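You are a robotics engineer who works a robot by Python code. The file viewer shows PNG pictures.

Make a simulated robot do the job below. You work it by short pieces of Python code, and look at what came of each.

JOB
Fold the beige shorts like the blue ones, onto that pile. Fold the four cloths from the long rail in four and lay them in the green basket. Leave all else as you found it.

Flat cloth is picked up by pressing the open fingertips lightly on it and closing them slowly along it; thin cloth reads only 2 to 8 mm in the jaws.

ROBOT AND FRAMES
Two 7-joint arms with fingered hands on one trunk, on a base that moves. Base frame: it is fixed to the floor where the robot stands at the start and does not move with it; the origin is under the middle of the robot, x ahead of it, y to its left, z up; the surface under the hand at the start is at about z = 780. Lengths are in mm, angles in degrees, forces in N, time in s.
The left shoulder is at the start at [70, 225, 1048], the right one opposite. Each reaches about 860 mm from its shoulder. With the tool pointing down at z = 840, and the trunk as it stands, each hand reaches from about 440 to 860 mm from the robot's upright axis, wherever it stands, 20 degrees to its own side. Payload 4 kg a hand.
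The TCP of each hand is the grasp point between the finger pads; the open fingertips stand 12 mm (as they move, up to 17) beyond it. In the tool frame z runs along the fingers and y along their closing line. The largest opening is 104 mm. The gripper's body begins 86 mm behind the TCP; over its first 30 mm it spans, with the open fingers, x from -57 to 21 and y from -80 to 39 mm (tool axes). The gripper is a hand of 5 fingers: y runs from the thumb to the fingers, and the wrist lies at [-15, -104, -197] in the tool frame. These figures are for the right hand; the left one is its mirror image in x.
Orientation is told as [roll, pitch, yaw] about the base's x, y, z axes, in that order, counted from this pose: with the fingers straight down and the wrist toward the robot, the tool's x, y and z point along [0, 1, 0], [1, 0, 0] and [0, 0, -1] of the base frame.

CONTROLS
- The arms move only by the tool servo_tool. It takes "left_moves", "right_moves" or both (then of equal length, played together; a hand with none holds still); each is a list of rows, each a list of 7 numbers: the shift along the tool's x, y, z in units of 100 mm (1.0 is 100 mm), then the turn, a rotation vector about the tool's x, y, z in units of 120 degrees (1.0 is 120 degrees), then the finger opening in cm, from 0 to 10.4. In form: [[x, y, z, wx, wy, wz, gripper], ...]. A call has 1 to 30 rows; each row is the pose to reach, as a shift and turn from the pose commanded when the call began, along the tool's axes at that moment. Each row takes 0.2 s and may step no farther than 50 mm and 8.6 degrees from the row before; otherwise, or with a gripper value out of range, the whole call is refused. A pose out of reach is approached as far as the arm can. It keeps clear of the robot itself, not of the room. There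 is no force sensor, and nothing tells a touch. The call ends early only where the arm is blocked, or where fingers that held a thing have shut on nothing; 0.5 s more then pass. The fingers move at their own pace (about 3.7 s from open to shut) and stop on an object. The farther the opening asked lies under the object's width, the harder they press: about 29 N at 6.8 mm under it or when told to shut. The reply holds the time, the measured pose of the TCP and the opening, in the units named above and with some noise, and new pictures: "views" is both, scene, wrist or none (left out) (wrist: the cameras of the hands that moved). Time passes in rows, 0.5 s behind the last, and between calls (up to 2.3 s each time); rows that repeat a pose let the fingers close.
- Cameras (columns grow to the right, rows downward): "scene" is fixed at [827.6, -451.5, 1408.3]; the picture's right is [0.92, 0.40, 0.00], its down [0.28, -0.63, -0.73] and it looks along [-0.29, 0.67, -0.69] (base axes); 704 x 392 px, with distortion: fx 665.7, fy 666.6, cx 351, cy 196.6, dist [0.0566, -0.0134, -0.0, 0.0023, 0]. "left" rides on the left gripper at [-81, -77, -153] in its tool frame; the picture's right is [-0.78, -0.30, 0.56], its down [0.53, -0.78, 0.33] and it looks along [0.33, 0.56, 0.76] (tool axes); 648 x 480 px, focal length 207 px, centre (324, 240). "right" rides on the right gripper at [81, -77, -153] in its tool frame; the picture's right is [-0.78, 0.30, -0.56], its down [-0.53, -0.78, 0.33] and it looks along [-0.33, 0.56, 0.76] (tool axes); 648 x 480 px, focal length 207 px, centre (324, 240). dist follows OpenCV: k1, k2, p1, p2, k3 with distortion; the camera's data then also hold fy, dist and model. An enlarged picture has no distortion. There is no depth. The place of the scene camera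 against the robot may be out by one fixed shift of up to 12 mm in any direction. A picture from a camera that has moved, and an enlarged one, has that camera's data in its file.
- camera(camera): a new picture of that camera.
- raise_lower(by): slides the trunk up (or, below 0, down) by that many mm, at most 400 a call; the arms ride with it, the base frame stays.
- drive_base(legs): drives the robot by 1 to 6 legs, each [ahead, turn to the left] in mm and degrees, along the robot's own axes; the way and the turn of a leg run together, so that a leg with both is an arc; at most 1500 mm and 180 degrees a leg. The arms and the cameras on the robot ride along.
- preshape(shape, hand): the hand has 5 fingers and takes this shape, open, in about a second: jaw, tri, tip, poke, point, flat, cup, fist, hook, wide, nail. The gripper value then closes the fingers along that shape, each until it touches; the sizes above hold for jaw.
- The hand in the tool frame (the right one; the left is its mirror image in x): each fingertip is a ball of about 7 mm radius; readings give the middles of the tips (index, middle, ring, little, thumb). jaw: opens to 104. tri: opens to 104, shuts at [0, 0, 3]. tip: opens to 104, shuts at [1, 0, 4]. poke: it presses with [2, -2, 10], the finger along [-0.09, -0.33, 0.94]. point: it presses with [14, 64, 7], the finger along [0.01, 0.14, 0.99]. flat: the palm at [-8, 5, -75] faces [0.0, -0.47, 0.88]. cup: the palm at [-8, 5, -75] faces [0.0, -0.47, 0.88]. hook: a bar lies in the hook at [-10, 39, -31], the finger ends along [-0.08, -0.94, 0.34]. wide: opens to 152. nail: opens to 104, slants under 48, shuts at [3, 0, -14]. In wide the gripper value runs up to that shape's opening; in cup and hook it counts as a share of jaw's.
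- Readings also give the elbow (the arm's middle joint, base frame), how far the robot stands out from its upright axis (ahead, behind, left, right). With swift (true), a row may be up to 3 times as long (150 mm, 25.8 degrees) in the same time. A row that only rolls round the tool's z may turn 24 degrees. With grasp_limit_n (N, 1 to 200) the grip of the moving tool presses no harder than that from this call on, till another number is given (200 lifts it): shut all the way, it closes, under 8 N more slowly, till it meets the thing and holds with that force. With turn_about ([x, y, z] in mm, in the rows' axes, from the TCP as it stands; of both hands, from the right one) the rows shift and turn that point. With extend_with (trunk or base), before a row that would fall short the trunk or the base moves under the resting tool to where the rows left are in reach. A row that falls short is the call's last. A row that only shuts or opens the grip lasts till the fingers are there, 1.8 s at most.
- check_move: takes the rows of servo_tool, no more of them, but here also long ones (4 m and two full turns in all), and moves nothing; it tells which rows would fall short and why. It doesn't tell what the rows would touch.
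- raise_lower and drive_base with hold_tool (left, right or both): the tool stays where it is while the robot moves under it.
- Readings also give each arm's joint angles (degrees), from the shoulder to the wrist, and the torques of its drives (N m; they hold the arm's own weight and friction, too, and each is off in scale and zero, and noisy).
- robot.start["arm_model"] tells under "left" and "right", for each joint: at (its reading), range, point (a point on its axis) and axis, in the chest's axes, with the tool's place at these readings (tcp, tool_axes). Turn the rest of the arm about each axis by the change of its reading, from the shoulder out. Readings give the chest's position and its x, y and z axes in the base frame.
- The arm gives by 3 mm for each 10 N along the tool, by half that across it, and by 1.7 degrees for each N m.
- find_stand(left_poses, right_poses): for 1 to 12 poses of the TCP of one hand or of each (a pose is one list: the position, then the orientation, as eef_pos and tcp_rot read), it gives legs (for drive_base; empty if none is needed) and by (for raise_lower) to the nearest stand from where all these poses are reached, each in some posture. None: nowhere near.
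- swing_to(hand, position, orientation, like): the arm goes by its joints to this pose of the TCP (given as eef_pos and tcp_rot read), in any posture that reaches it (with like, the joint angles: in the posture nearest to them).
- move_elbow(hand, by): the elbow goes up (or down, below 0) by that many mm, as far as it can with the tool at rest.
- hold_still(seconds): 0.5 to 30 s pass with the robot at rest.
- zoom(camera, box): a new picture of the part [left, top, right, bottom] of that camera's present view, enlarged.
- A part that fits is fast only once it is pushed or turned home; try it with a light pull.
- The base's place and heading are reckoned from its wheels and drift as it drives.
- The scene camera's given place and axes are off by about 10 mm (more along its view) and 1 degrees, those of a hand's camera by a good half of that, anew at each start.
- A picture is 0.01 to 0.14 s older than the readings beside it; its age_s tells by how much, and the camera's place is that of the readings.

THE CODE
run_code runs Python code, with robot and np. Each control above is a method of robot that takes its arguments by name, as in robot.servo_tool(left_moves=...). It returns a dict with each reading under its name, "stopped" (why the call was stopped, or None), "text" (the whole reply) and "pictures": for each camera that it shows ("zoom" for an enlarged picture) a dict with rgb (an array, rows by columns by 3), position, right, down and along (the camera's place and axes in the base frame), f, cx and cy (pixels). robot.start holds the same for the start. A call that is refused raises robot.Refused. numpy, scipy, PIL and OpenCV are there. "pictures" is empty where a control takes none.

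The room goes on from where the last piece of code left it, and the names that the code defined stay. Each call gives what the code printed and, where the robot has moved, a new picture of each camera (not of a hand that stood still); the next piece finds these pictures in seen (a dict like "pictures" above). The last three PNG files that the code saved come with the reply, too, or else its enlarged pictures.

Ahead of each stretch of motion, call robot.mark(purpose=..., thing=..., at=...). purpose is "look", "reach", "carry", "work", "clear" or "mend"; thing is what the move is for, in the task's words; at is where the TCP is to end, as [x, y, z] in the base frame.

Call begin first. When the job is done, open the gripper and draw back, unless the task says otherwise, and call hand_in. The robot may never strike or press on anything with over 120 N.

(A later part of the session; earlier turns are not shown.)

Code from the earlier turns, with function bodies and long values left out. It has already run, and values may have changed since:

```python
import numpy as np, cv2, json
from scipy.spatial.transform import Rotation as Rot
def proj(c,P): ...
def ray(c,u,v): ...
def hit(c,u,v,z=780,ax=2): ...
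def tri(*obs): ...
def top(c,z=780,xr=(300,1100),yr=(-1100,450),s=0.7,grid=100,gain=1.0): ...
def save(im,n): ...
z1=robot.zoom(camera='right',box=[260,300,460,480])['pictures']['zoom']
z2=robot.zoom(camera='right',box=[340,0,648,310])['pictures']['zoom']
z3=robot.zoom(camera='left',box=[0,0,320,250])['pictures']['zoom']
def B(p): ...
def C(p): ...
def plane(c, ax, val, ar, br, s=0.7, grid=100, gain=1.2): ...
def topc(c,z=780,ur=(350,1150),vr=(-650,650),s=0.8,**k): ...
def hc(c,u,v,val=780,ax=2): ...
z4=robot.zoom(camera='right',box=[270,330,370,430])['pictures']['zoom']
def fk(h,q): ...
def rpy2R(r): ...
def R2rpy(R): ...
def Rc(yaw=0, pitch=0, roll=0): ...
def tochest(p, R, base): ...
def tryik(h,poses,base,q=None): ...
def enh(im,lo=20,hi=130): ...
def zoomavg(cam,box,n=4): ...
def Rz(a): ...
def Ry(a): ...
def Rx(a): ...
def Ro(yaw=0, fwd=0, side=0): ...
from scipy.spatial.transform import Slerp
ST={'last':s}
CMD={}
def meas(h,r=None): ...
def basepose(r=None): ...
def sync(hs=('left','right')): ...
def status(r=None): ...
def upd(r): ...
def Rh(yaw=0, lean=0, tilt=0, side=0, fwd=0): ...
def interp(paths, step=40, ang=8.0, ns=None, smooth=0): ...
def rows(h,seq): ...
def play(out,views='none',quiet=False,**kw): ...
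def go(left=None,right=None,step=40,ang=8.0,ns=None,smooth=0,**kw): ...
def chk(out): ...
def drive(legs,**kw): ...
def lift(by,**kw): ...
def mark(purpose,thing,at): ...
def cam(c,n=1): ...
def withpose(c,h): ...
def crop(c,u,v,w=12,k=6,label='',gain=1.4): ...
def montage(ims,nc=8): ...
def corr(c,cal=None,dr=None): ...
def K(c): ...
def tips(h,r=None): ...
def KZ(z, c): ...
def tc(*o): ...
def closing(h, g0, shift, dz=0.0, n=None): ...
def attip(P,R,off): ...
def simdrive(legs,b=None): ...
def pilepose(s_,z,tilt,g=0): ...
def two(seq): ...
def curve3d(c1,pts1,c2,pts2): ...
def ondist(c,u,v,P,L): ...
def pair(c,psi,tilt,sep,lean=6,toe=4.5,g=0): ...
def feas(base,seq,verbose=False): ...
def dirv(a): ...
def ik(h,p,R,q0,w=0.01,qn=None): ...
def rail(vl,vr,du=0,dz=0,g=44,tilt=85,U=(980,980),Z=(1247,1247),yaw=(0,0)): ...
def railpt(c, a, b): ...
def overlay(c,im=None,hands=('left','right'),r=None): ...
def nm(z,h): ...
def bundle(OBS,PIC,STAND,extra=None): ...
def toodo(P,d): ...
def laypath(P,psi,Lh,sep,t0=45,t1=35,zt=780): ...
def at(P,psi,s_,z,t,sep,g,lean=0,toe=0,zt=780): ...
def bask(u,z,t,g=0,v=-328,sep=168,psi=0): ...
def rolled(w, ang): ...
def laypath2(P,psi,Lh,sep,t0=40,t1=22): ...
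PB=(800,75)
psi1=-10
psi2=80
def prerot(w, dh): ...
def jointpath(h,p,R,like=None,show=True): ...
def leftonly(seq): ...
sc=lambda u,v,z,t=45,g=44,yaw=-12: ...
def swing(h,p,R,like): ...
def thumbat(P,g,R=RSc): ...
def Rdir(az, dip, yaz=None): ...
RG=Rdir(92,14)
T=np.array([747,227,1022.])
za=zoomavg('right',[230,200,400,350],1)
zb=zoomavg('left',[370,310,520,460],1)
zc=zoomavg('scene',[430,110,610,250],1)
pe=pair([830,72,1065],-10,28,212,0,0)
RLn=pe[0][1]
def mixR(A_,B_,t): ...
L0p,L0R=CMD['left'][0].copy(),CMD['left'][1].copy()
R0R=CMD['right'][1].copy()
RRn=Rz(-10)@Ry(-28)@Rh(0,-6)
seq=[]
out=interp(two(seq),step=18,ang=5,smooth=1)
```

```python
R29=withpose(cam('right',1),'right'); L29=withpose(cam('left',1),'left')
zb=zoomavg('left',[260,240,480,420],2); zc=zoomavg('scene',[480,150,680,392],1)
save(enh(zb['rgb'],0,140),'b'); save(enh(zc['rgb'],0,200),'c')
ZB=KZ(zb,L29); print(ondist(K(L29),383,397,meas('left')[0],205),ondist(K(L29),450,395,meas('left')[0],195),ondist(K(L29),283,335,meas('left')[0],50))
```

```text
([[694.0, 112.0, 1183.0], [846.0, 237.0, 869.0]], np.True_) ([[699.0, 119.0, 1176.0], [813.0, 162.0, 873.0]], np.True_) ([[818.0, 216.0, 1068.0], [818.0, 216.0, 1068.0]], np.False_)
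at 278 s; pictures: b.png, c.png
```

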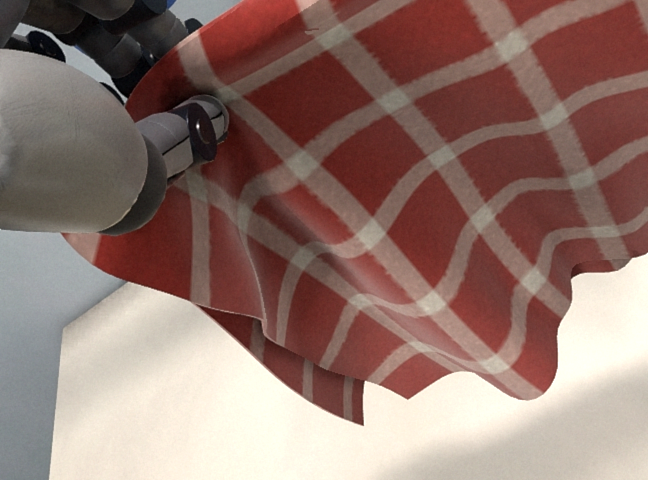

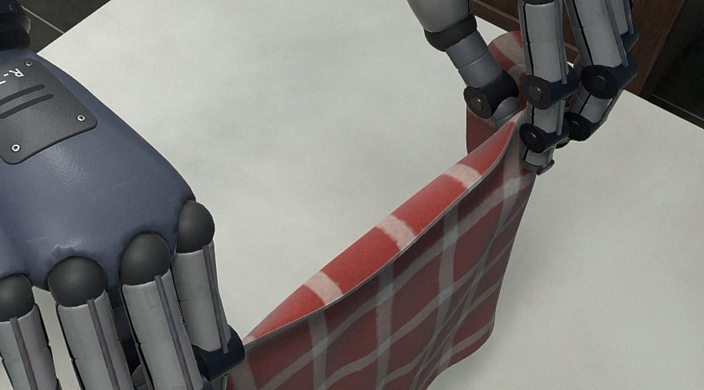

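```python
PC=(805,66); f=lambda s_,z,t,g=0: at(PC,psi1,s_,z,t,212,g,3,0)
seq=[f(112,222,36),f(112,196,36),f(88,180,36),f(0,112,32),f(-78,46,26),f(-96,20,22)]
rel=[f(-82,27,22,36),f(-108,33,18,42),f(-100,80,12,50),f(-50,150,6,50)]
print(feas(basepose(),seq+rel))
out=interp(two(seq+rel),step=[22,10,10,18,18,10,10,12,20,30],ang=5,ns=[1,1,1,1,1,1,7,1,1,1],smooth=0); chk(out)
```

```text
(0, 11)
44 rows; every row is in reach
left fingertips at the last pose, as now bent (base frame): [[798.0, -71.0, 926.0], [803.0, -54.0, 926.0], [806.0, -37.0, 927.0], [815.0, -23.0, 939.0], [789.0, -60.0, 928.0]]
right fingertips at the last pose, as now bent (base frame): [[707.0, -249.0, 928.0], [698.0, -264.0, 928.0], [688.0, -277.0, 929.0], [681.0, -292.0, 940.0], [692.0, -247.0, 930.0]]
at 278 s; pictures: scene
```

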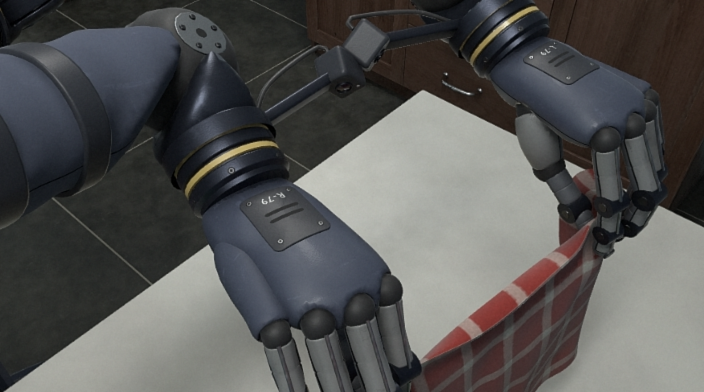

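```python
mark('carry','red checked cloth',seq[-1][1][0])
r=play(interp(two(seq[:4]),step=[22,10,10,18],ang=5))
if not r['stopped'] and r['right_elbow'][2]>1000:
    r=play(interp(two(seq[4:]),step=[18,10],ang=5))
```

```text
left [823.5 169.9 891.1] dev [ 0.1 -0.5 -0.9] ang 0.3 grip 1.1 q [81, 44, -93, 99, 26, -24, 64] elb [ 371.  381. 1048.]
right [786.2 -38.3 891.7] dev [-0.4  0.1 -0.3] ang 0.4 grip 8.9 q [107, 13, -124, 117, 42, -106, 139] elb [ 702. -265. 1173.]
base [ 238.6 -144.1   21.9 1087.2] t 282.1 stopped None
left [729.  187.3 799.7] dev [ 0.1  0.2 -0.3] ang 0.1 grip 1.1 q [74, 54, -96, 109, 24, -26, 62] elb [ 313.  400. 1029.]
right [691.2 -21.5 799.9] dev [-0.9  0.2 -0.1] ang 0.2 grip 8.9 q [94, 4, -122, 117, 45, -110, 150] elb [ 700. -214. 1100.]
base [ 238.6 -144.1   21.9 1090.9] t 284.5 stopped None
at 285 s; pictures: scene, right, left
```

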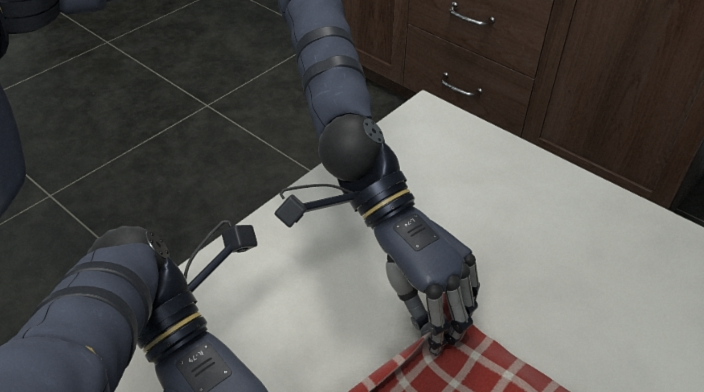

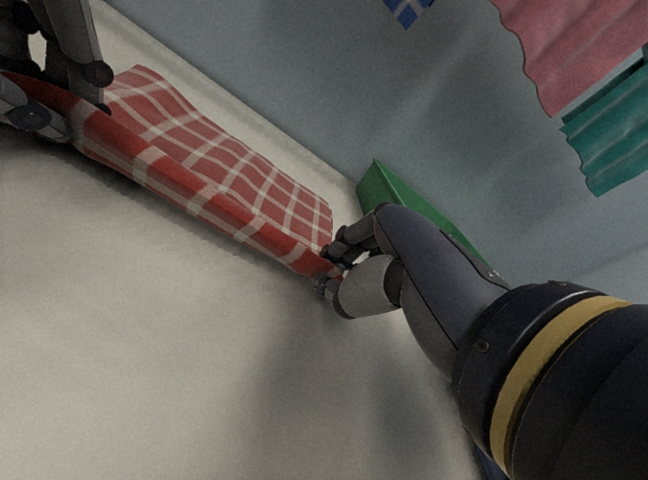

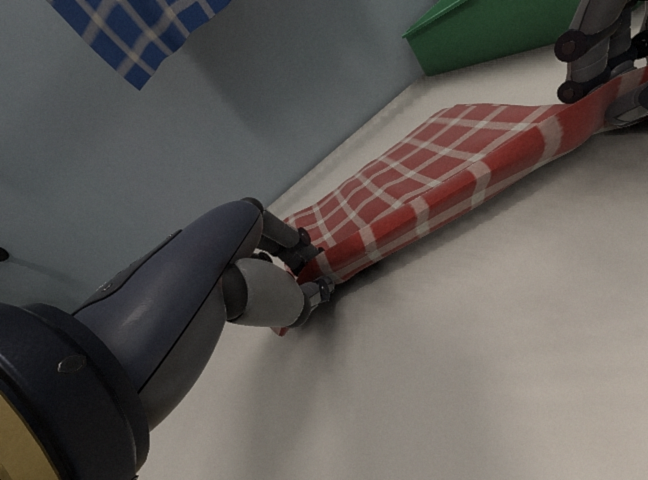

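```python
mark('clear','red checked cloth',at(PB,psi2,0,130,2,190,46,6,5)[1][0])
rel=[f(-82,27,22,36),f(-106,33,18,42),at((725,80),0,0,85,12,210,46,4,2),at((770,78),35,0,130,6,200,46,6,4),at(PB,psi2,0,130,2,190,46,6,5)]
out=interp(two(rel),step=[10,12,20,30,30],ang=7,ns=[7,1,1,1,1]); chk(out)
r=play(out)
R30=withpose(cam('right',3),'right'); L30=withpose(cam('left',3),'left')
a=topc(K(R30),784,(620,1000),(-140,300),1.45,grid=50,gain=1.5); b=topc(K(L30),784,(620,1000),(-140,300),1.45,grid=50,gain=1.5)
save(np.hstack([a,b]),'b')
```

```text
27 rows; every row is in reach
left fingertips at the last pose, as now bent (base frame): [[713.0, -120.0, 905.0], [696.0, -113.0, 905.0], [680.0, -109.0, 906.0], [666.0, -97.0, 917.0], [701.0, -127.0, 908.0]]
right fingertips at the last pose, as now bent (base frame): [[868.0, -199.0, 908.0], [883.0, -206.0, 907.0], [897.0, -215.0, 907.0], [914.0, -220.0, 918.0], [868.0, -214.0, 910.0]]
left [706.7  91.7 909.6] dev [ 0.3  0.2 -0.4] ang 0.3 grip 45.2 q [103, 14, -102, 102, 72, -106, 140] elb [ 496.  260. 1156.]
right [892.9  58.5 910. ] dev [-0.7 -0.   0. ] ang 0.3 grip 44.5 q [93, 19, -95, 51, 123, -60, -38] elb [ 718. -293. 1105.]
base [ 238.6 -144.1   21.9 1087.8] t 290.5 stopped None
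at 290 s; pictures: scene, right, left, b.png
```

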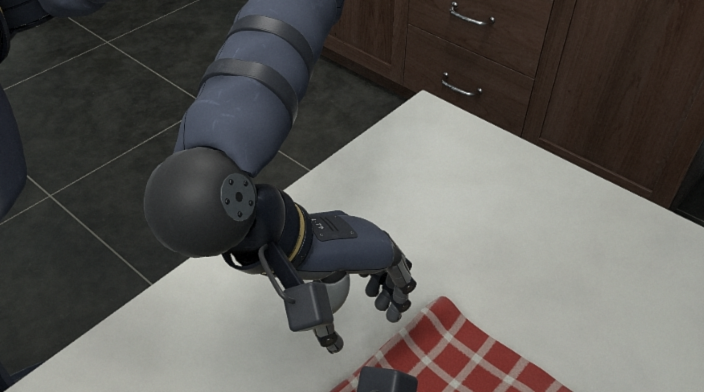

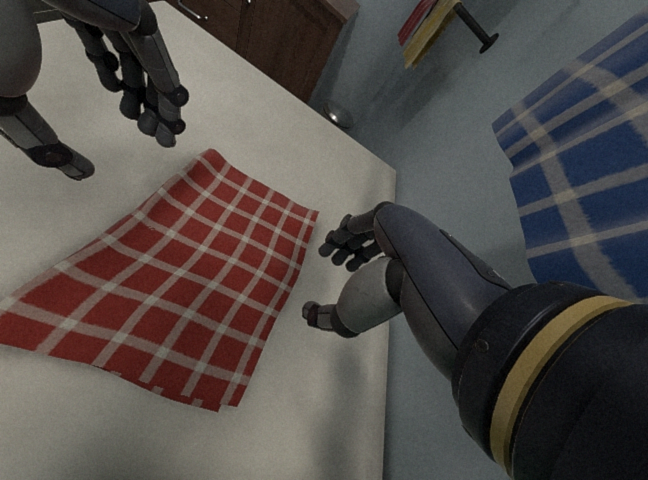

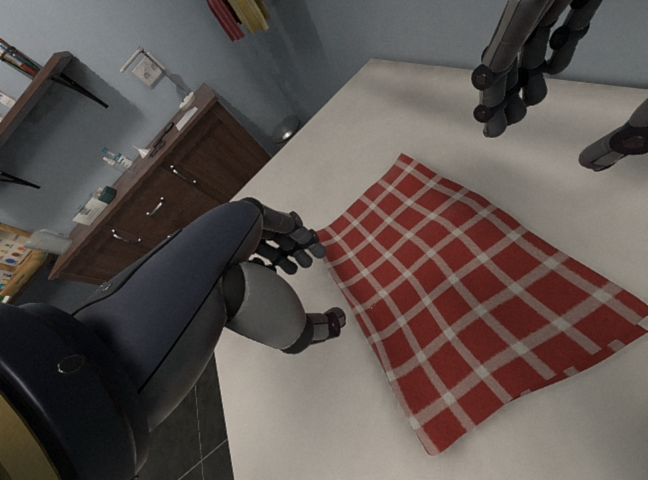

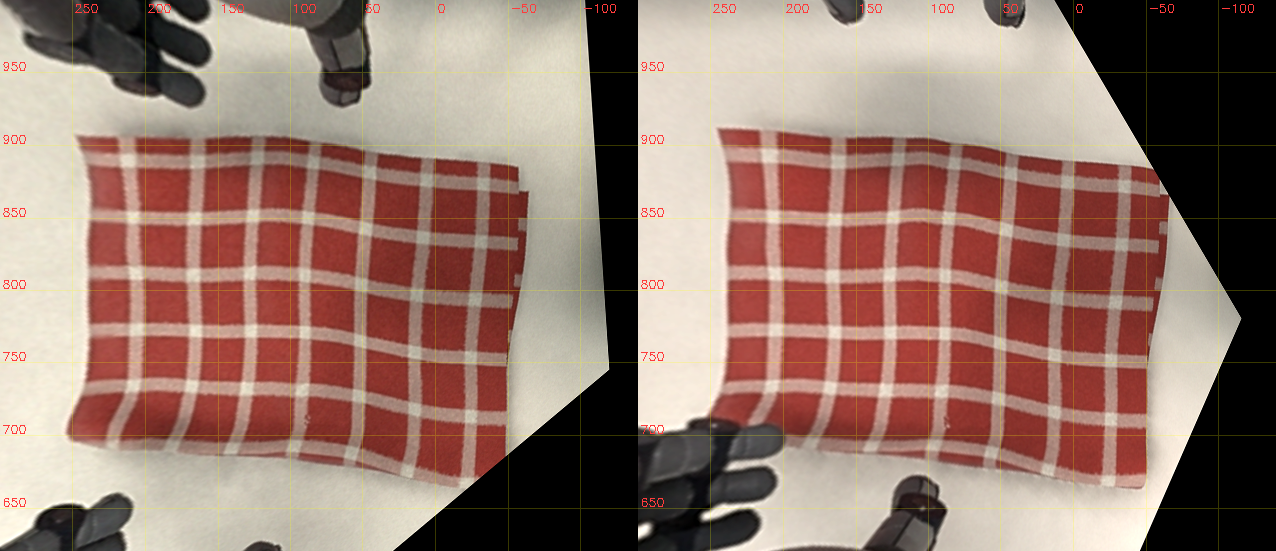

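```python
Pc=(780,91); psi2=87
seq=[at(Pc,psi2,0,60,2.5,164,48,7,7),at(Pc,psi2,0,24,2.5,164,48,7,7),at(Pc,psi2,0,10.5,2.5,164,48,7,7)]
out=interp(two(seq),step=[25,14,5],ang=5); chk(out)
mark('reach','red checked cloth',seq[-1][1][0])
r=play(out,grasp_limit_n=20)
for h in ('left','right'): print(h,tips(h).round(1).tolist())
if not r['stopped']:
    r=go(left=closing('left',48,0,-0.5),right=closing('right',48,0,-0.5),ns=[13,1,1])
    for h in ('left','right'): print(h,tips(h).round(1).tolist())
    za=zoomavg('right',[90,90,370,350],2); zb=zoomavg('left',[290,80,590,340],2)
    save(enh(za['rgb'],0,120),'a'); save(enh(zb['rgb'],0,150),'b')
```

```text
10 rows; every row is in reach
left fingertips at the last pose, as now bent (base frame): [[714.0, -94.0, 788.0], [699.0, -86.0, 786.0], [684.0, -78.0, 787.0], [671.0, -70.0, 798.0], [681.0, -145.0, 786.0]]
right fingertips at the last pose, as now bent (base frame): [[848.0, -144.0, 788.0], [865.0, -148.0, 786.0], [882.0, -152.0, 788.0], [898.0, -154.0, 799.0], [841.0, -204.0, 786.0]]
left [698.8  94.7 793.9] dev [ 0.6 -0.6  3.4] ang 0.5 grip 47.6 q [94, 10, -113, 100, 65, -98, 152] elb [ 511.  247. 1104.]
right [861.2  87.  794.7] dev [-0.7  0.3  4.2] ang 0.2 grip 47.5 q [81, 12, -92, 43, 122, -58, -52] elb [ 708. -255. 1034.]
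base [ 238.6 -144.1   21.9 1087.4] t 292.9 stopped None
left [[710.8, 122.8, 791.9], [694.3, 127.0, 789.9], [677.5, 130.7, 790.8], [662.2, 134.8, 802.1], [694.2, 64.5, 789.3]]
right [[852.7, 116.7, 792.8], [869.7, 119.3, 791.1], [886.5, 119.8, 792.1], [902.6, 123.4, 802.9], [863.1, 56.5, 790.5]]
left [698.5  96.  792.4] dev [0.4 0.7 2.4] ang 0.2 grip 9.9 q [94, 10, -114, 100, 65, -98, 152] elb [ 513.  247. 1103.]
right [860.8  87.7 793.1] dev [-1.1  1.   3.1] ang 0.4 grip 5.4 q [80, 12, -92, 43, 122, -57, -52] elb [ 708. -255. 1033.]
base [ 238.6 -144.1   21.9 1087.2] t 297.7 stopped None
left [[706.2, 105.5, 790.5], [690.1, 110.0, 788.2], [673.1, 108.8, 788.4], [656.7, 113.6, 799.5], [699.8, 92.9, 793.3]]
right [[853.7, 98.6, 790.4], [869.7, 97.5, 790.0], [888.1, 95.2, 789.7], [904.5, 97.1, 800.1], [858.2, 85.6, 793.7]]
at 298 s; pictures: scene, right, left, a.png, b.png
```

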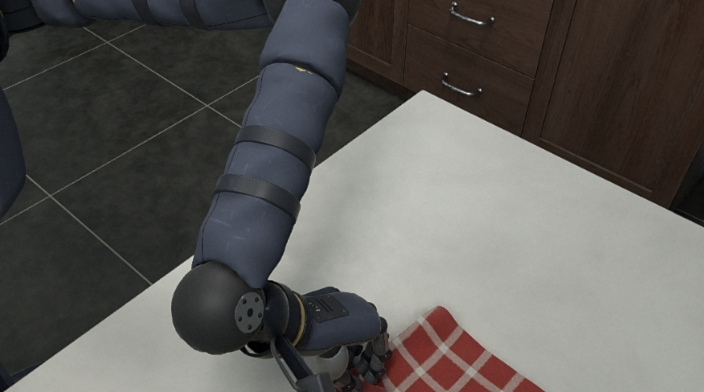

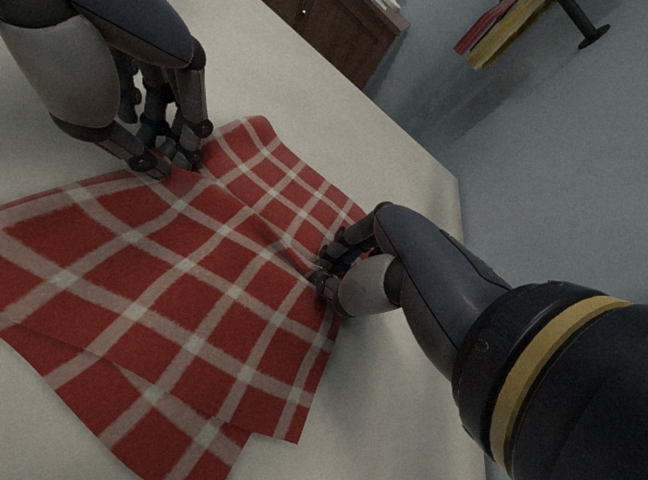

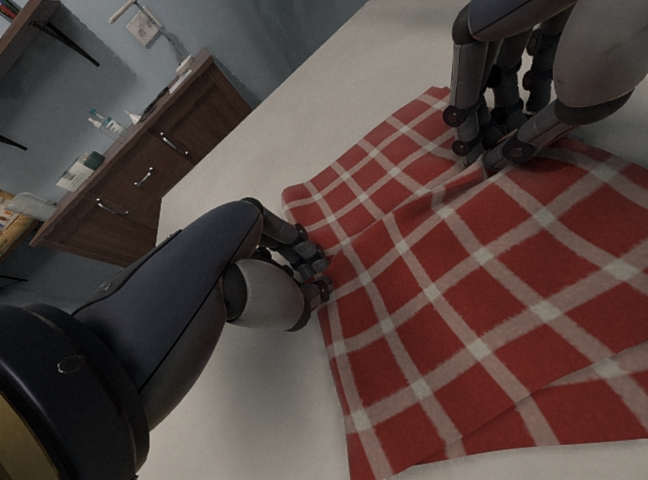

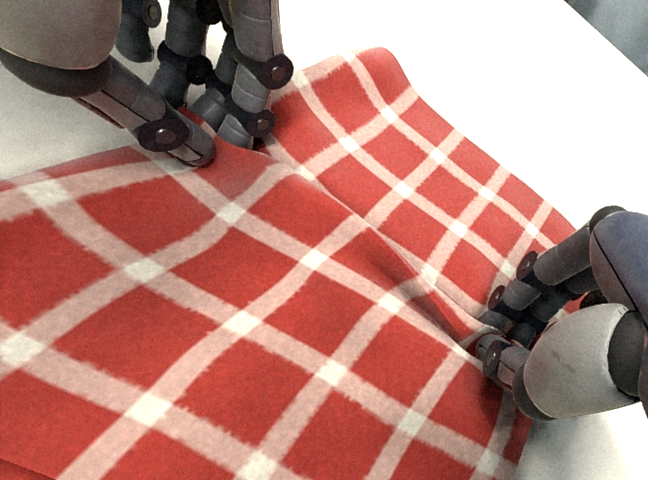

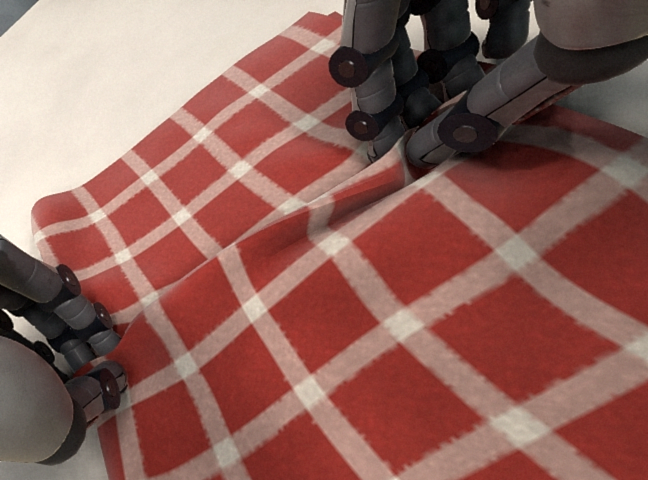

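```python
mark('mend','red checked cloth',CMD['right'][0])
r=go(left=[(CMD['left'][0]+[0,0,-0.5],None,8),(None,None,50)],right=[(CMD['right'][0]+[0,0,-0.5],None,8),(None,None,52)],ns=[2,12])
for h in ('left','right'): print(h,tips(h).round(1).tolist())
R31=withpose(cam('right',2),'right'); L31=withpose(cam('left',2),'left')
a=topc(K(R31),784,(620,1000),(-140,300),1.45,grid=50,gain=1.7); b=topc(K(L31),784,(620,1000),(-140,300),1.45,grid=50,gain=1.5)
save(np.hstack([a,b]),'b')
```

```text
left [698.7  95.4 793.9] dev [0.6 0.1 4.4] ang 0.6 grip 52.2 q [94, 10, -113, 100, 65, -98, 152] elb [ 511.  248. 1104.]
right [860.9  86.1 793.6] dev [-0.9 -0.6  4.1] ang 0.4 grip 45.0 q [81, 12, -92, 43, 121, -58, -52] elb [ 707. -254. 1034.]
base [ 238.6 -144.1   21.9 1087.2] t 301.4 stopped None
left [[710.8, 124.9, 791.9], [693.6, 128.9, 789.3], [676.6, 132.0, 790.9], [662.6, 135.8, 801.8], [692.7, 60.4, 789.2]]
right [[853.4, 109.9, 792.0], [868.8, 118.5, 790.7], [886.3, 116.4, 791.2], [902.1, 118.3, 801.7], [861.1, 60.7, 791.5]]
at 302 s; pictures: scene, right, left, b.png
```

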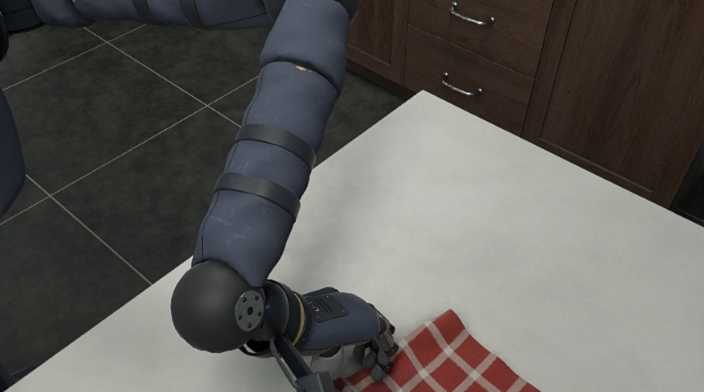

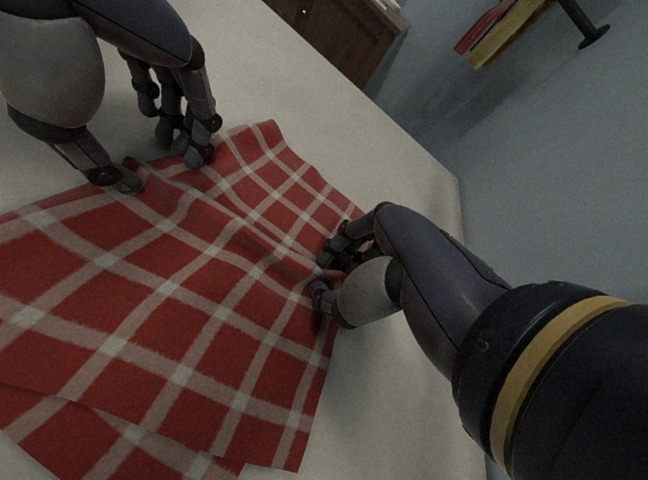

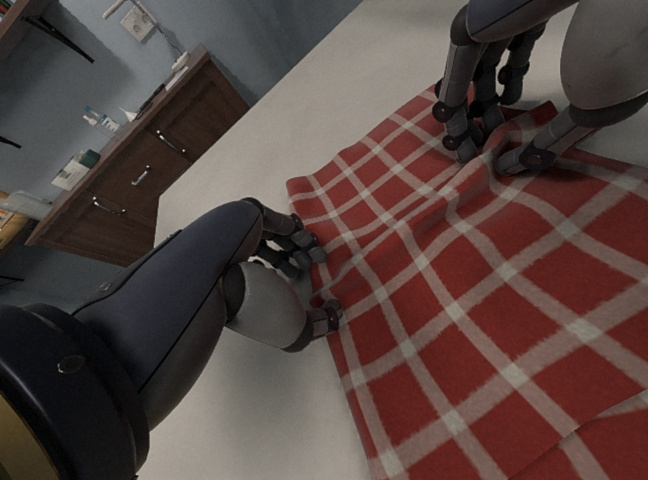

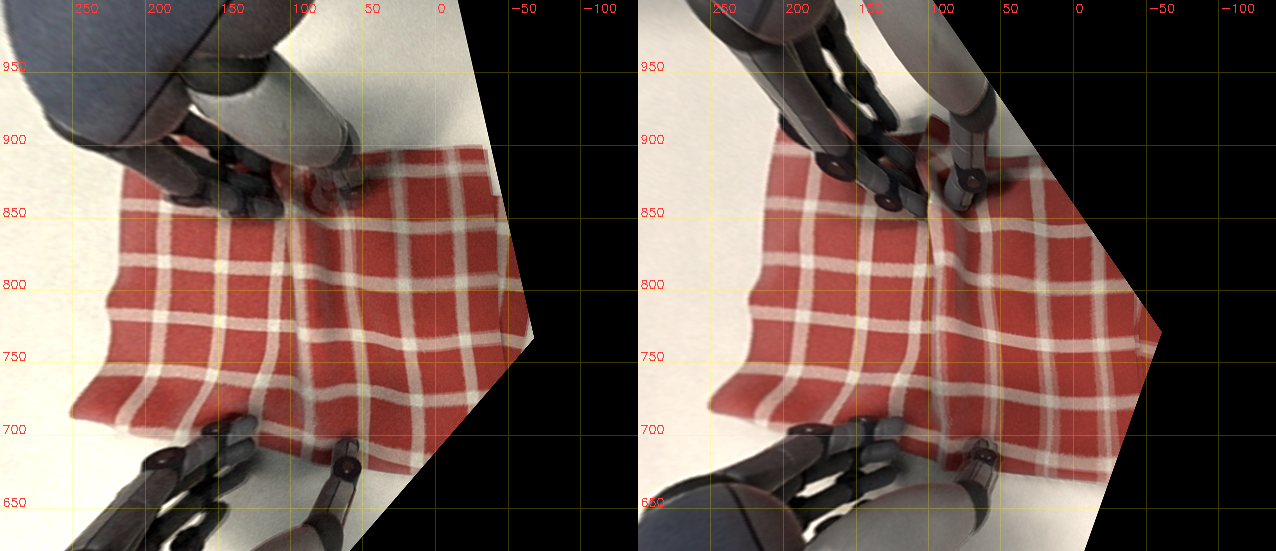

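```python
status()
```

```text
left [698.7  95.4 793.9] dev [0.6 0.1 4.4] ang 0.6 grip 52.2 q [94, 10, -113, 100, 65, -98, 152] elb [ 511.  248. 1104.]
right [860.9  86.1 793.6] dev [-0.9 -0.6  4.1] ang 0.4 grip 45.0 q [81, 12, -92, 43, 121, -58, -52] elb [ 707. -254. 1034.]
base [ 238.6 -144.1   21.9 1087.2] t 301.4 stopped None
at 302 s; pictures: none, as the robot has not moved
```

```python
s=cam('scene',4); save(s['rgb'],'s.png')
z=zoomavg('scene',[200,60,460,260],3)
save(z['rgb'],'z.png')
l=cam('left',3); r=cam('right',3)
save(np.hstack([l['rgb'],r['rgb']]),'lr.png')
```

```text
at 302 s; pictures: s.png.png, z.png.png, lr.png.png
```

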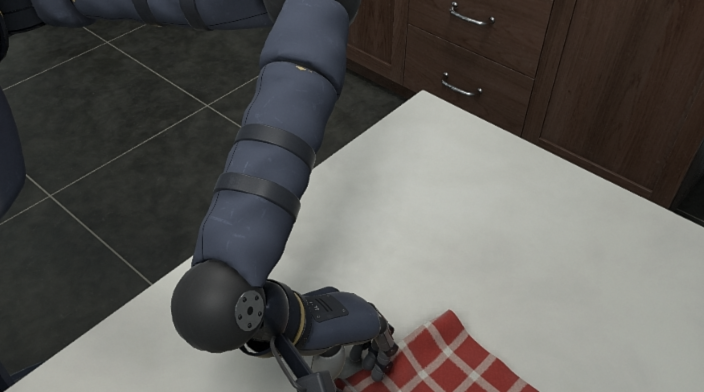

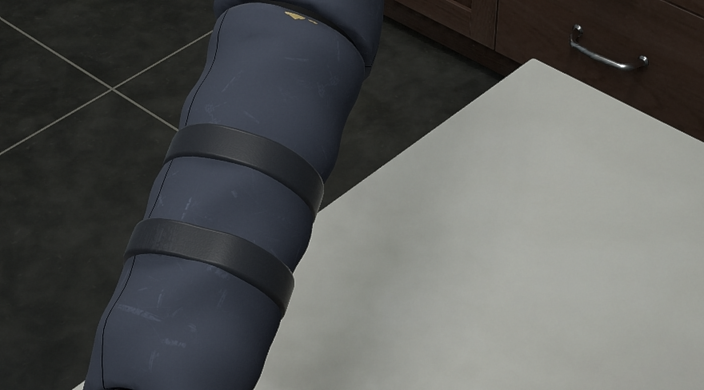

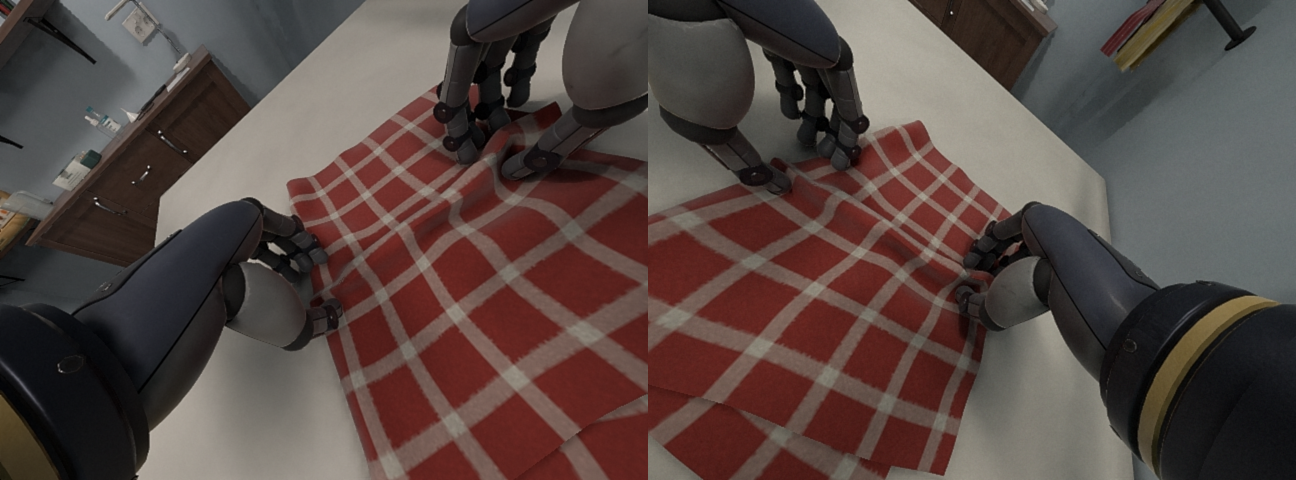

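```python
l=cam('left',4); r=cam('right',4)
a=topc(K(l),783,(620,980),(-130,300),1.6,grid=50,gain=1.5); b=topc(K(r),783,(620,980),(-130,300),1.6,grid=50,gain=1.5)
save(np.hstack([a,b]),'top')
z1=zoomavg('left',[400,60,640,240],3); z2=zoomavg('right',[20,80,260,260],3)
save(np.hstack([enh(z1['rgb']),enh(z2['rgb'])]),'zz')
z3=zoomavg('right',[240,200,400,320],3); z4=zoomavg('left',[250,220,410,340],3)
save(np.hstack([enh(z4['rgb']),enh(z3['rgb'])]),'zz2')
print(tips('left').round(0),tips('right').round(0))
```

```text
Traceback (most recent call last):
  File "code122", line 3, in <module>
    a=topc(K(l),783,(620,980),(-130,300),1.6,grid=50,gain=1.5); b=topc(K(r),783,(620,980),(-130,300),1.6,grid=50,gain=1.5)
           ~^^^
  File "code15", line 4, in K
    def K(c): return corr(c)
                     ~~~~^^^
  File "code14", line 14, in corr
    cal=CAL[c['cam']] if cal is None else cal
            ~^^^^^^^
KeyError: 'cam'
at 302 s; pictures: none, as the robot has not moved
```

```python
l=withpose(cam('left',4),'left'); r=withpose(cam('right',4),'right')
a=topc(K(l),783,(620,980),(-130,300),1.6,grid=50,gain=1.5); b=topc(K(r),783,(620,980),(-130,300),1.6,grid=50,gain=1.5)
save(np.hstack([a,b]),'top')
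z1=zoomavg('left',[400,60,640,240],3); z2=zoomavg('right',[20,80,260,260],3)
save(np.hstack([enh(z1['rgb']),enh(z2['rgb'])]),'zz')
z3=zoomavg('right',[240,200,400,320],3); z4=zoomavg('left',[250,220,410,340],3)
save(np.hstack([enh(z4['rgb']),enh(z3['rgb'])]),'zz2')
print(tips('left').round(0),tips('right').round(0))
```

```text
[[711. 125. 792.]
 [694. 129. 789.]
 [677. 132. 791.]
 [663. 136. 802.]
 [693.  60. 789.]] [[853. 110. 792.]
 [869. 118. 791.]
 [886. 116. 791.]
 [902. 118. 802.]
 [861.  61. 792.]]
at 302 s; pictures: top.png, zz.png, zz2.png
```

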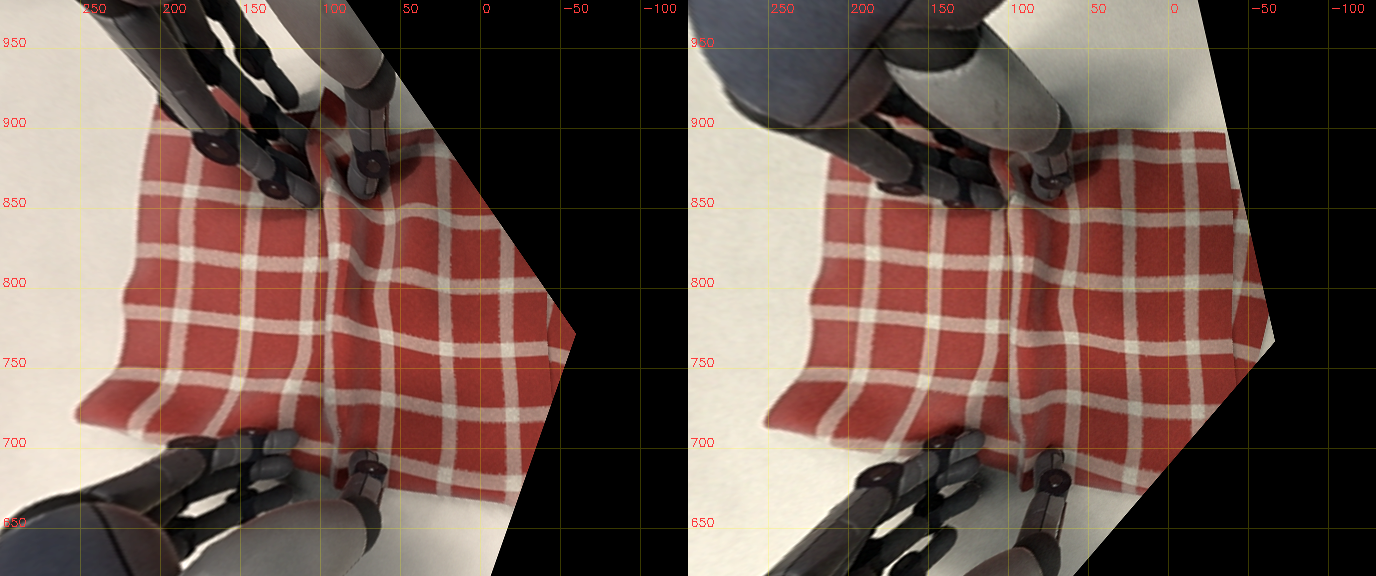

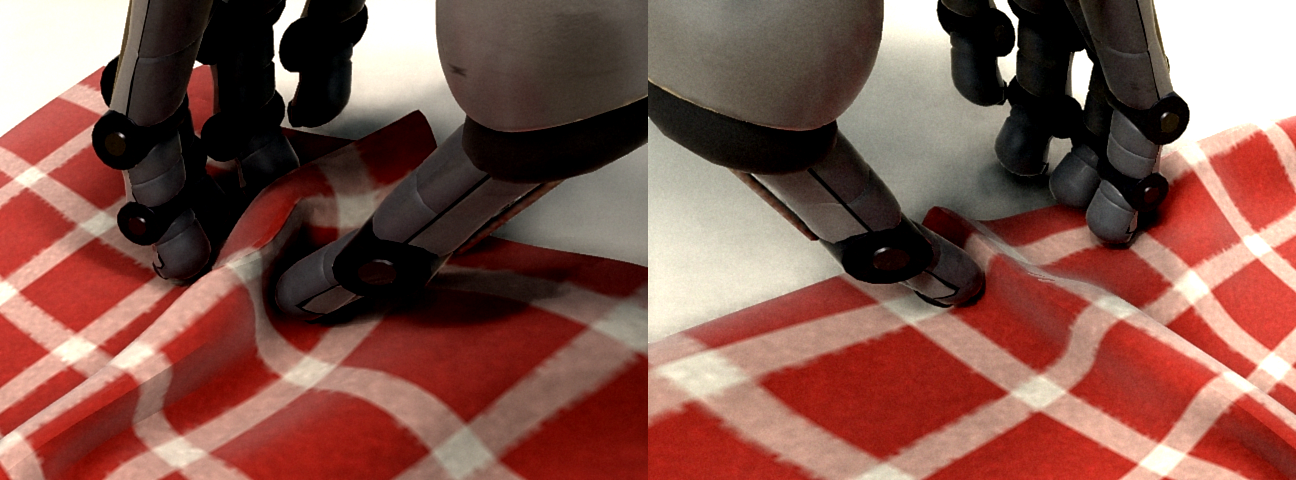

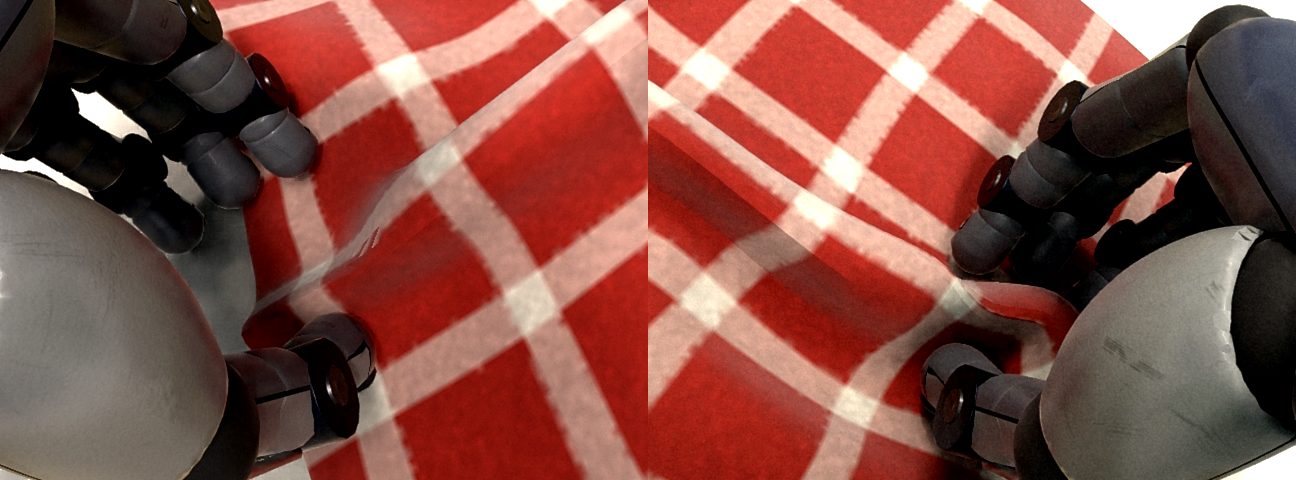

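```python
import linecache
ks=sorted([k for k in linecache.cache if k.startswith('code')],key=lambda s:int(s[4:]))
a=topc(K(R30),783,(620,980),(-130,300),1.6,grid=50,gain=1.5); b=topc(K(L30),783,(620,980),(-130,300),1.6,grid=50,gain=1.5)
save(np.hstack([b,a]),'flat')
z1=zoomavg('left',[270,70,480,230],4); z2=zoomavg('right',[170,100,360,245],4)
save(np.hstack([enh(z1['rgb'],0,150),enh(z2['rgb'],0,130)]),'zz')
z3=zoomavg('right',[0,330,340,480],3); z4=zoomavg('left',[400,330,648,480],3)
save(enh(z3['rgb'],0,130),'zz2')
```

```text
at 302 s; pictures: flat.png, zz.png, zz2.png
```

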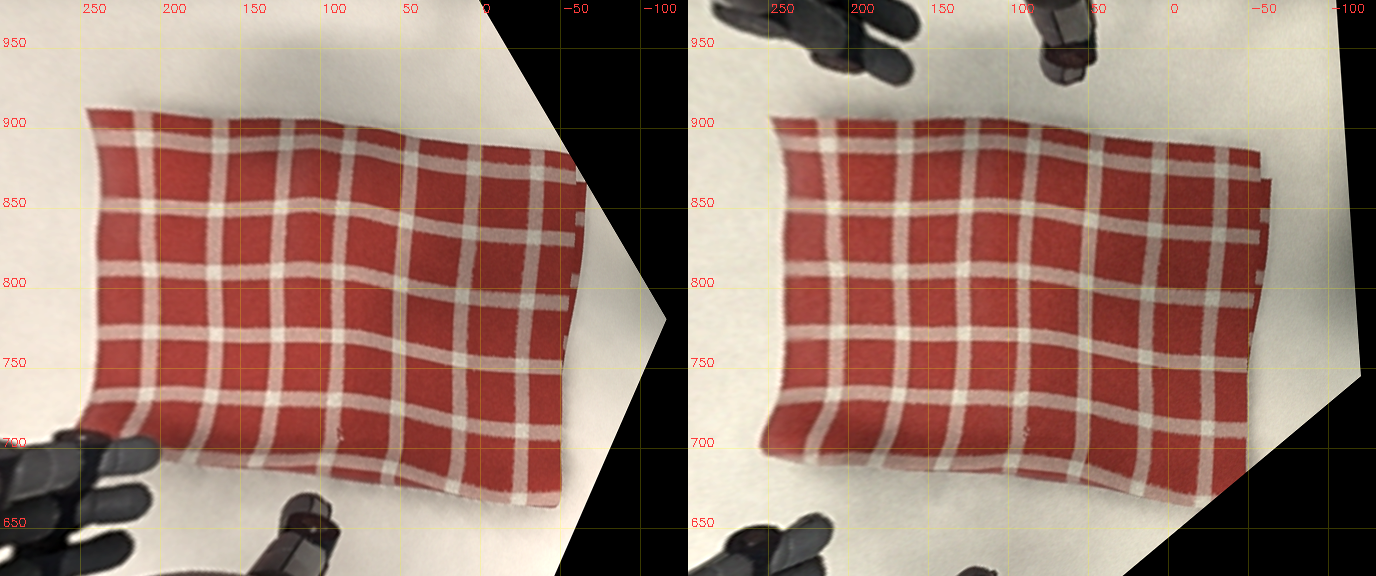

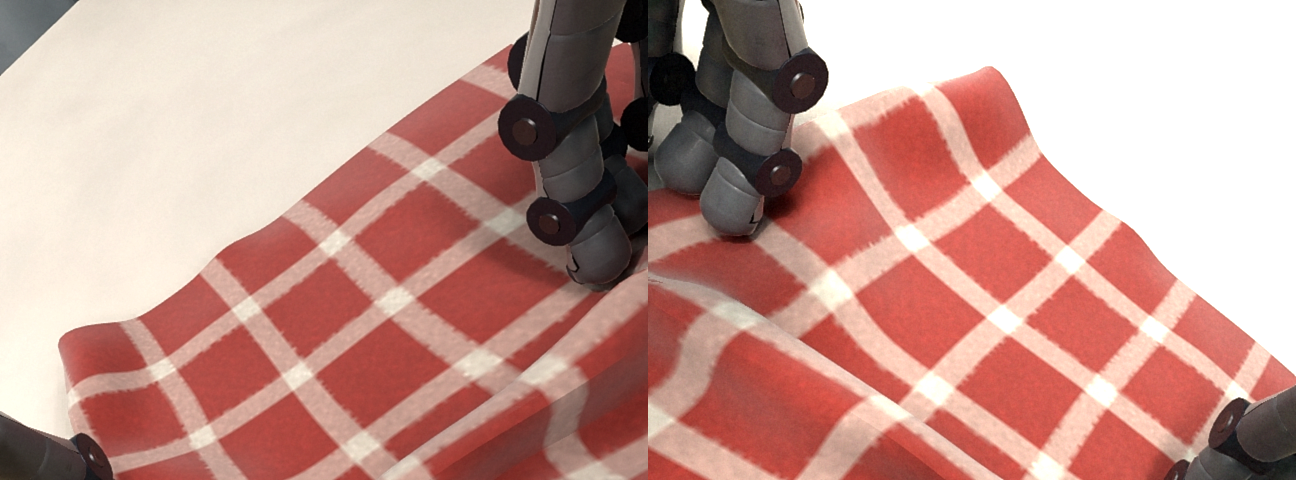

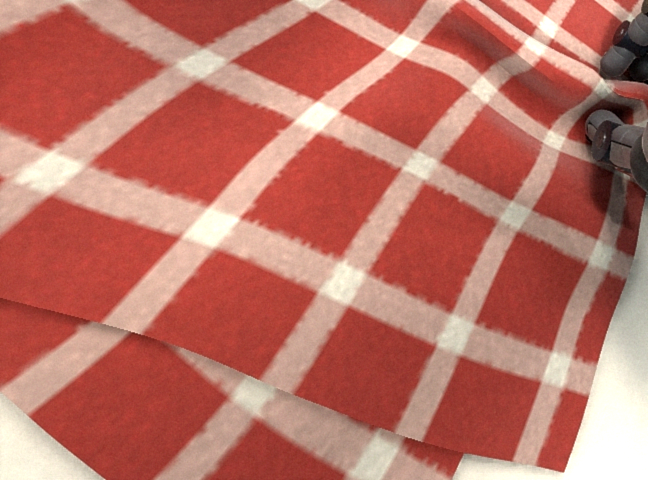

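```python
def thumbpose(h,T,yaw,lean,tilt,g):
    # pose with the thumb's tip centre at T
    R=Rz(yaw)@Ry(-tilt)@Rh(0,-lean if h=='left' else lean)
    return (attip(T,R,[0,-(max(g,0)/2+7.5),2.5]),R,g)
def campos(h,w): return w[0]+w[1]@np.array([-81 if h=='left' else 81,-77,-153.])
def tipsnom(h,w):
    s=-1 if h=='left' else 1; g=w[2]/2+7.5
    return w[0]+np.array([[6*s,g,3.5],[-11*s,g,4],[-28*s,g,0],[0,-g,2.5]])@w[1].T
print('now gap',np.linalg.norm(campos('left',CMD['left'])-campos('right',CMD['right'])).round(0))
for lean in (7,8,9):
    wl=thumbpose('left',[692,50,795],76,lean,3,60); wr=thumbpose('right',[847,39,795],96,lean,3,60)
    print(lean,'gap',np.linalg.norm(campos('left',wl)-campos('right',wr)).round(0),wl[0].round(0),wr[0].round(0),tipsnom('left',wl).round(1).tolist(),tipsnom('right',wr).round(1).tolist())
    chk(interp({'left':[wl],'right':[wr]},step=20))
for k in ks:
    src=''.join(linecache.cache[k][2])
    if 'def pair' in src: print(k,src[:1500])
```

```text
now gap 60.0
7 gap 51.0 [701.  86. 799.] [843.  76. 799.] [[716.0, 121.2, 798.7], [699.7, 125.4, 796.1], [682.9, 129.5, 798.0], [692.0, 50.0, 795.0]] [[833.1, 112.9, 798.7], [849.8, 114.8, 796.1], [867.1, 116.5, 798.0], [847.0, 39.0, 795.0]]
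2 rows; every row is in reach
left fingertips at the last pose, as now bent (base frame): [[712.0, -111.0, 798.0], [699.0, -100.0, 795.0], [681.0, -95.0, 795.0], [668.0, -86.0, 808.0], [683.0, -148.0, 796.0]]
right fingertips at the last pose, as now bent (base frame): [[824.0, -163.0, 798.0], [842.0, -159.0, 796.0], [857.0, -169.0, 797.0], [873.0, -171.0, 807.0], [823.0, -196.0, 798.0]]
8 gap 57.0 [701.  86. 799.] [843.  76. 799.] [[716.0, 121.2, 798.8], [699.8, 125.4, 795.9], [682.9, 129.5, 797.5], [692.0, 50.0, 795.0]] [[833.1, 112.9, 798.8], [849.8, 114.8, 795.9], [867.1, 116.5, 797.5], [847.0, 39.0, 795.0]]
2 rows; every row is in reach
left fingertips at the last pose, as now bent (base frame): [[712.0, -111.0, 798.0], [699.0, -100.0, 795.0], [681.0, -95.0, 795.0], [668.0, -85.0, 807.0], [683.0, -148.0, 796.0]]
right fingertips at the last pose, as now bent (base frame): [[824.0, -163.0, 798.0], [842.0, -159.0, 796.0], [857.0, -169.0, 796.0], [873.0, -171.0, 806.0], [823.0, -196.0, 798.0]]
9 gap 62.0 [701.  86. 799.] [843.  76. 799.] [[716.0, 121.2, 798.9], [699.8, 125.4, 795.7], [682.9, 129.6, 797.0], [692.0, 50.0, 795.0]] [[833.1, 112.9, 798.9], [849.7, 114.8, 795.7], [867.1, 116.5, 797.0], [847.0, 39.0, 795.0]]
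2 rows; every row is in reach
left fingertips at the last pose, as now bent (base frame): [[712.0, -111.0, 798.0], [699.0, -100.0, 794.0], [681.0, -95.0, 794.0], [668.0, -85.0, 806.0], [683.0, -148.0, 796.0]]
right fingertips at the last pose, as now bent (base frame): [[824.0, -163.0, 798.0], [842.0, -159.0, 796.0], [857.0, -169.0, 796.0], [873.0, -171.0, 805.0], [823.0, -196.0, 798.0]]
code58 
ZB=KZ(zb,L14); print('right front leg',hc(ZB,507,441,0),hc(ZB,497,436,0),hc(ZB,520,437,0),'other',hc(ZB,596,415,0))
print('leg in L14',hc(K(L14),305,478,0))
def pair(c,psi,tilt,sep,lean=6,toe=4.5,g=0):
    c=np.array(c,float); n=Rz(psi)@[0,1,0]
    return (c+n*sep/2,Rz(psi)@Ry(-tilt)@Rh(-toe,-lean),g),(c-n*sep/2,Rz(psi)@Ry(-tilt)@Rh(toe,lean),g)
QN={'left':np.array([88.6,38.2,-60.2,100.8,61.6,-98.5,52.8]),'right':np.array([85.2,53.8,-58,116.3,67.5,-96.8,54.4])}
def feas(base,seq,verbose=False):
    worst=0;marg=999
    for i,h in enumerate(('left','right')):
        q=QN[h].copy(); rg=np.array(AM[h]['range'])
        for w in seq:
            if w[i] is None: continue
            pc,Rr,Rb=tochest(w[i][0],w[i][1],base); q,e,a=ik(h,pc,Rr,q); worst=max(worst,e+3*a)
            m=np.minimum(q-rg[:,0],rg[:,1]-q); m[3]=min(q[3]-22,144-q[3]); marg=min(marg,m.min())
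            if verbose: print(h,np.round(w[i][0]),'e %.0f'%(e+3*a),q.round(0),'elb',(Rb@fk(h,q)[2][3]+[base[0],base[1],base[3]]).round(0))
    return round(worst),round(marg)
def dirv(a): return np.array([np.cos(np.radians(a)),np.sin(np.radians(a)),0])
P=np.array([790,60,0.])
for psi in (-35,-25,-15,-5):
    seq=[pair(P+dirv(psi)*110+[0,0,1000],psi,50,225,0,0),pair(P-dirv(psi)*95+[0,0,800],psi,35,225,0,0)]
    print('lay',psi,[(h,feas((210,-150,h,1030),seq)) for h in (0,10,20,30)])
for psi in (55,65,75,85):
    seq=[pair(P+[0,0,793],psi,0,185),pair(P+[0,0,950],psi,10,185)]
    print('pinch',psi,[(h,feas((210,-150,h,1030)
at 302 s; pictures: scene, left
```

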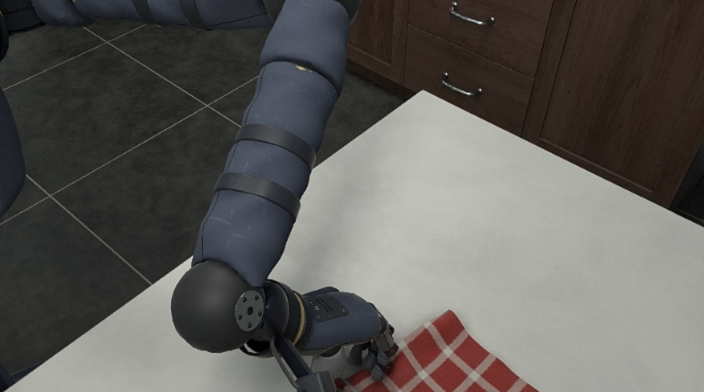

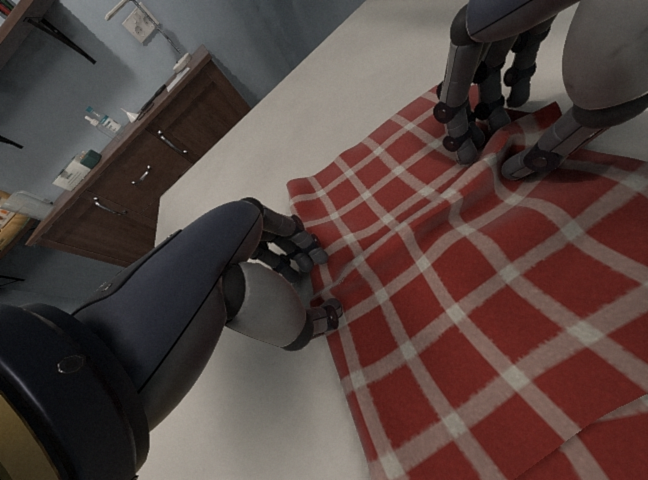

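```python
TL=np.array([692,50,0.]); TR=np.array([847,39,0.])
def tp(z,tilt,g): return (thumbpose('left',TL+[0,0,z],76,9,tilt,g),thumbpose('right',TR+[0,0,z],96,9,tilt,g))
up=tuple((CMD[h][0]+[0,0,13],CMD[h][1],54) for h in ('left','right'))
mark('mend','red checked cloth',tp(790,2.7,60)[1][0])
out=interp(two([up,tp(801,2.7,60),tp(784.8,2.7,60)]),step=[8,8,5],ang=3)
r=play(out,grasp_limit_n=20)
for h in ('left','right'): print(h,tips(h).round(1).tolist(),'nom',tipsnom(h,meas(h)).round(1)[:,2])
```

```text
left [700.6  86.1 794.2] dev [-0.  -0.3  5.2] ang 0.6 grip 59.4 q [94, 11, -114, 102, 61, -96, 153] elb [ 511.  249. 1103.]
right [842.9  76.8 795.4] dev [-0.6  0.6  6.4] ang 0.6 grip 60.5 q [81, 15, -93, 48, 123, -58, -51] elb [ 711. -271. 1036.]
base [ 238.6 -144.1   21.9 1087.6] t 304.6 stopped None
left [[716.3, 120.4, 792.6], [699.5, 124.7, 790.2], [682.3, 128.3, 791.5], [667.5, 135.4, 800.1], [692.1, 49.2, 789.9]] nom [793.1 789.9 791.1 790.3]
right [[832.6, 113.0, 794.1], [848.6, 115.0, 791.5], [866.7, 117.1, 792.4], [882.5, 119.5, 802.9], [846.1, 38.0, 790.8]] nom [794.4 791.3 792.7 791.4]
at 305 s; pictures: scene, right, left
```

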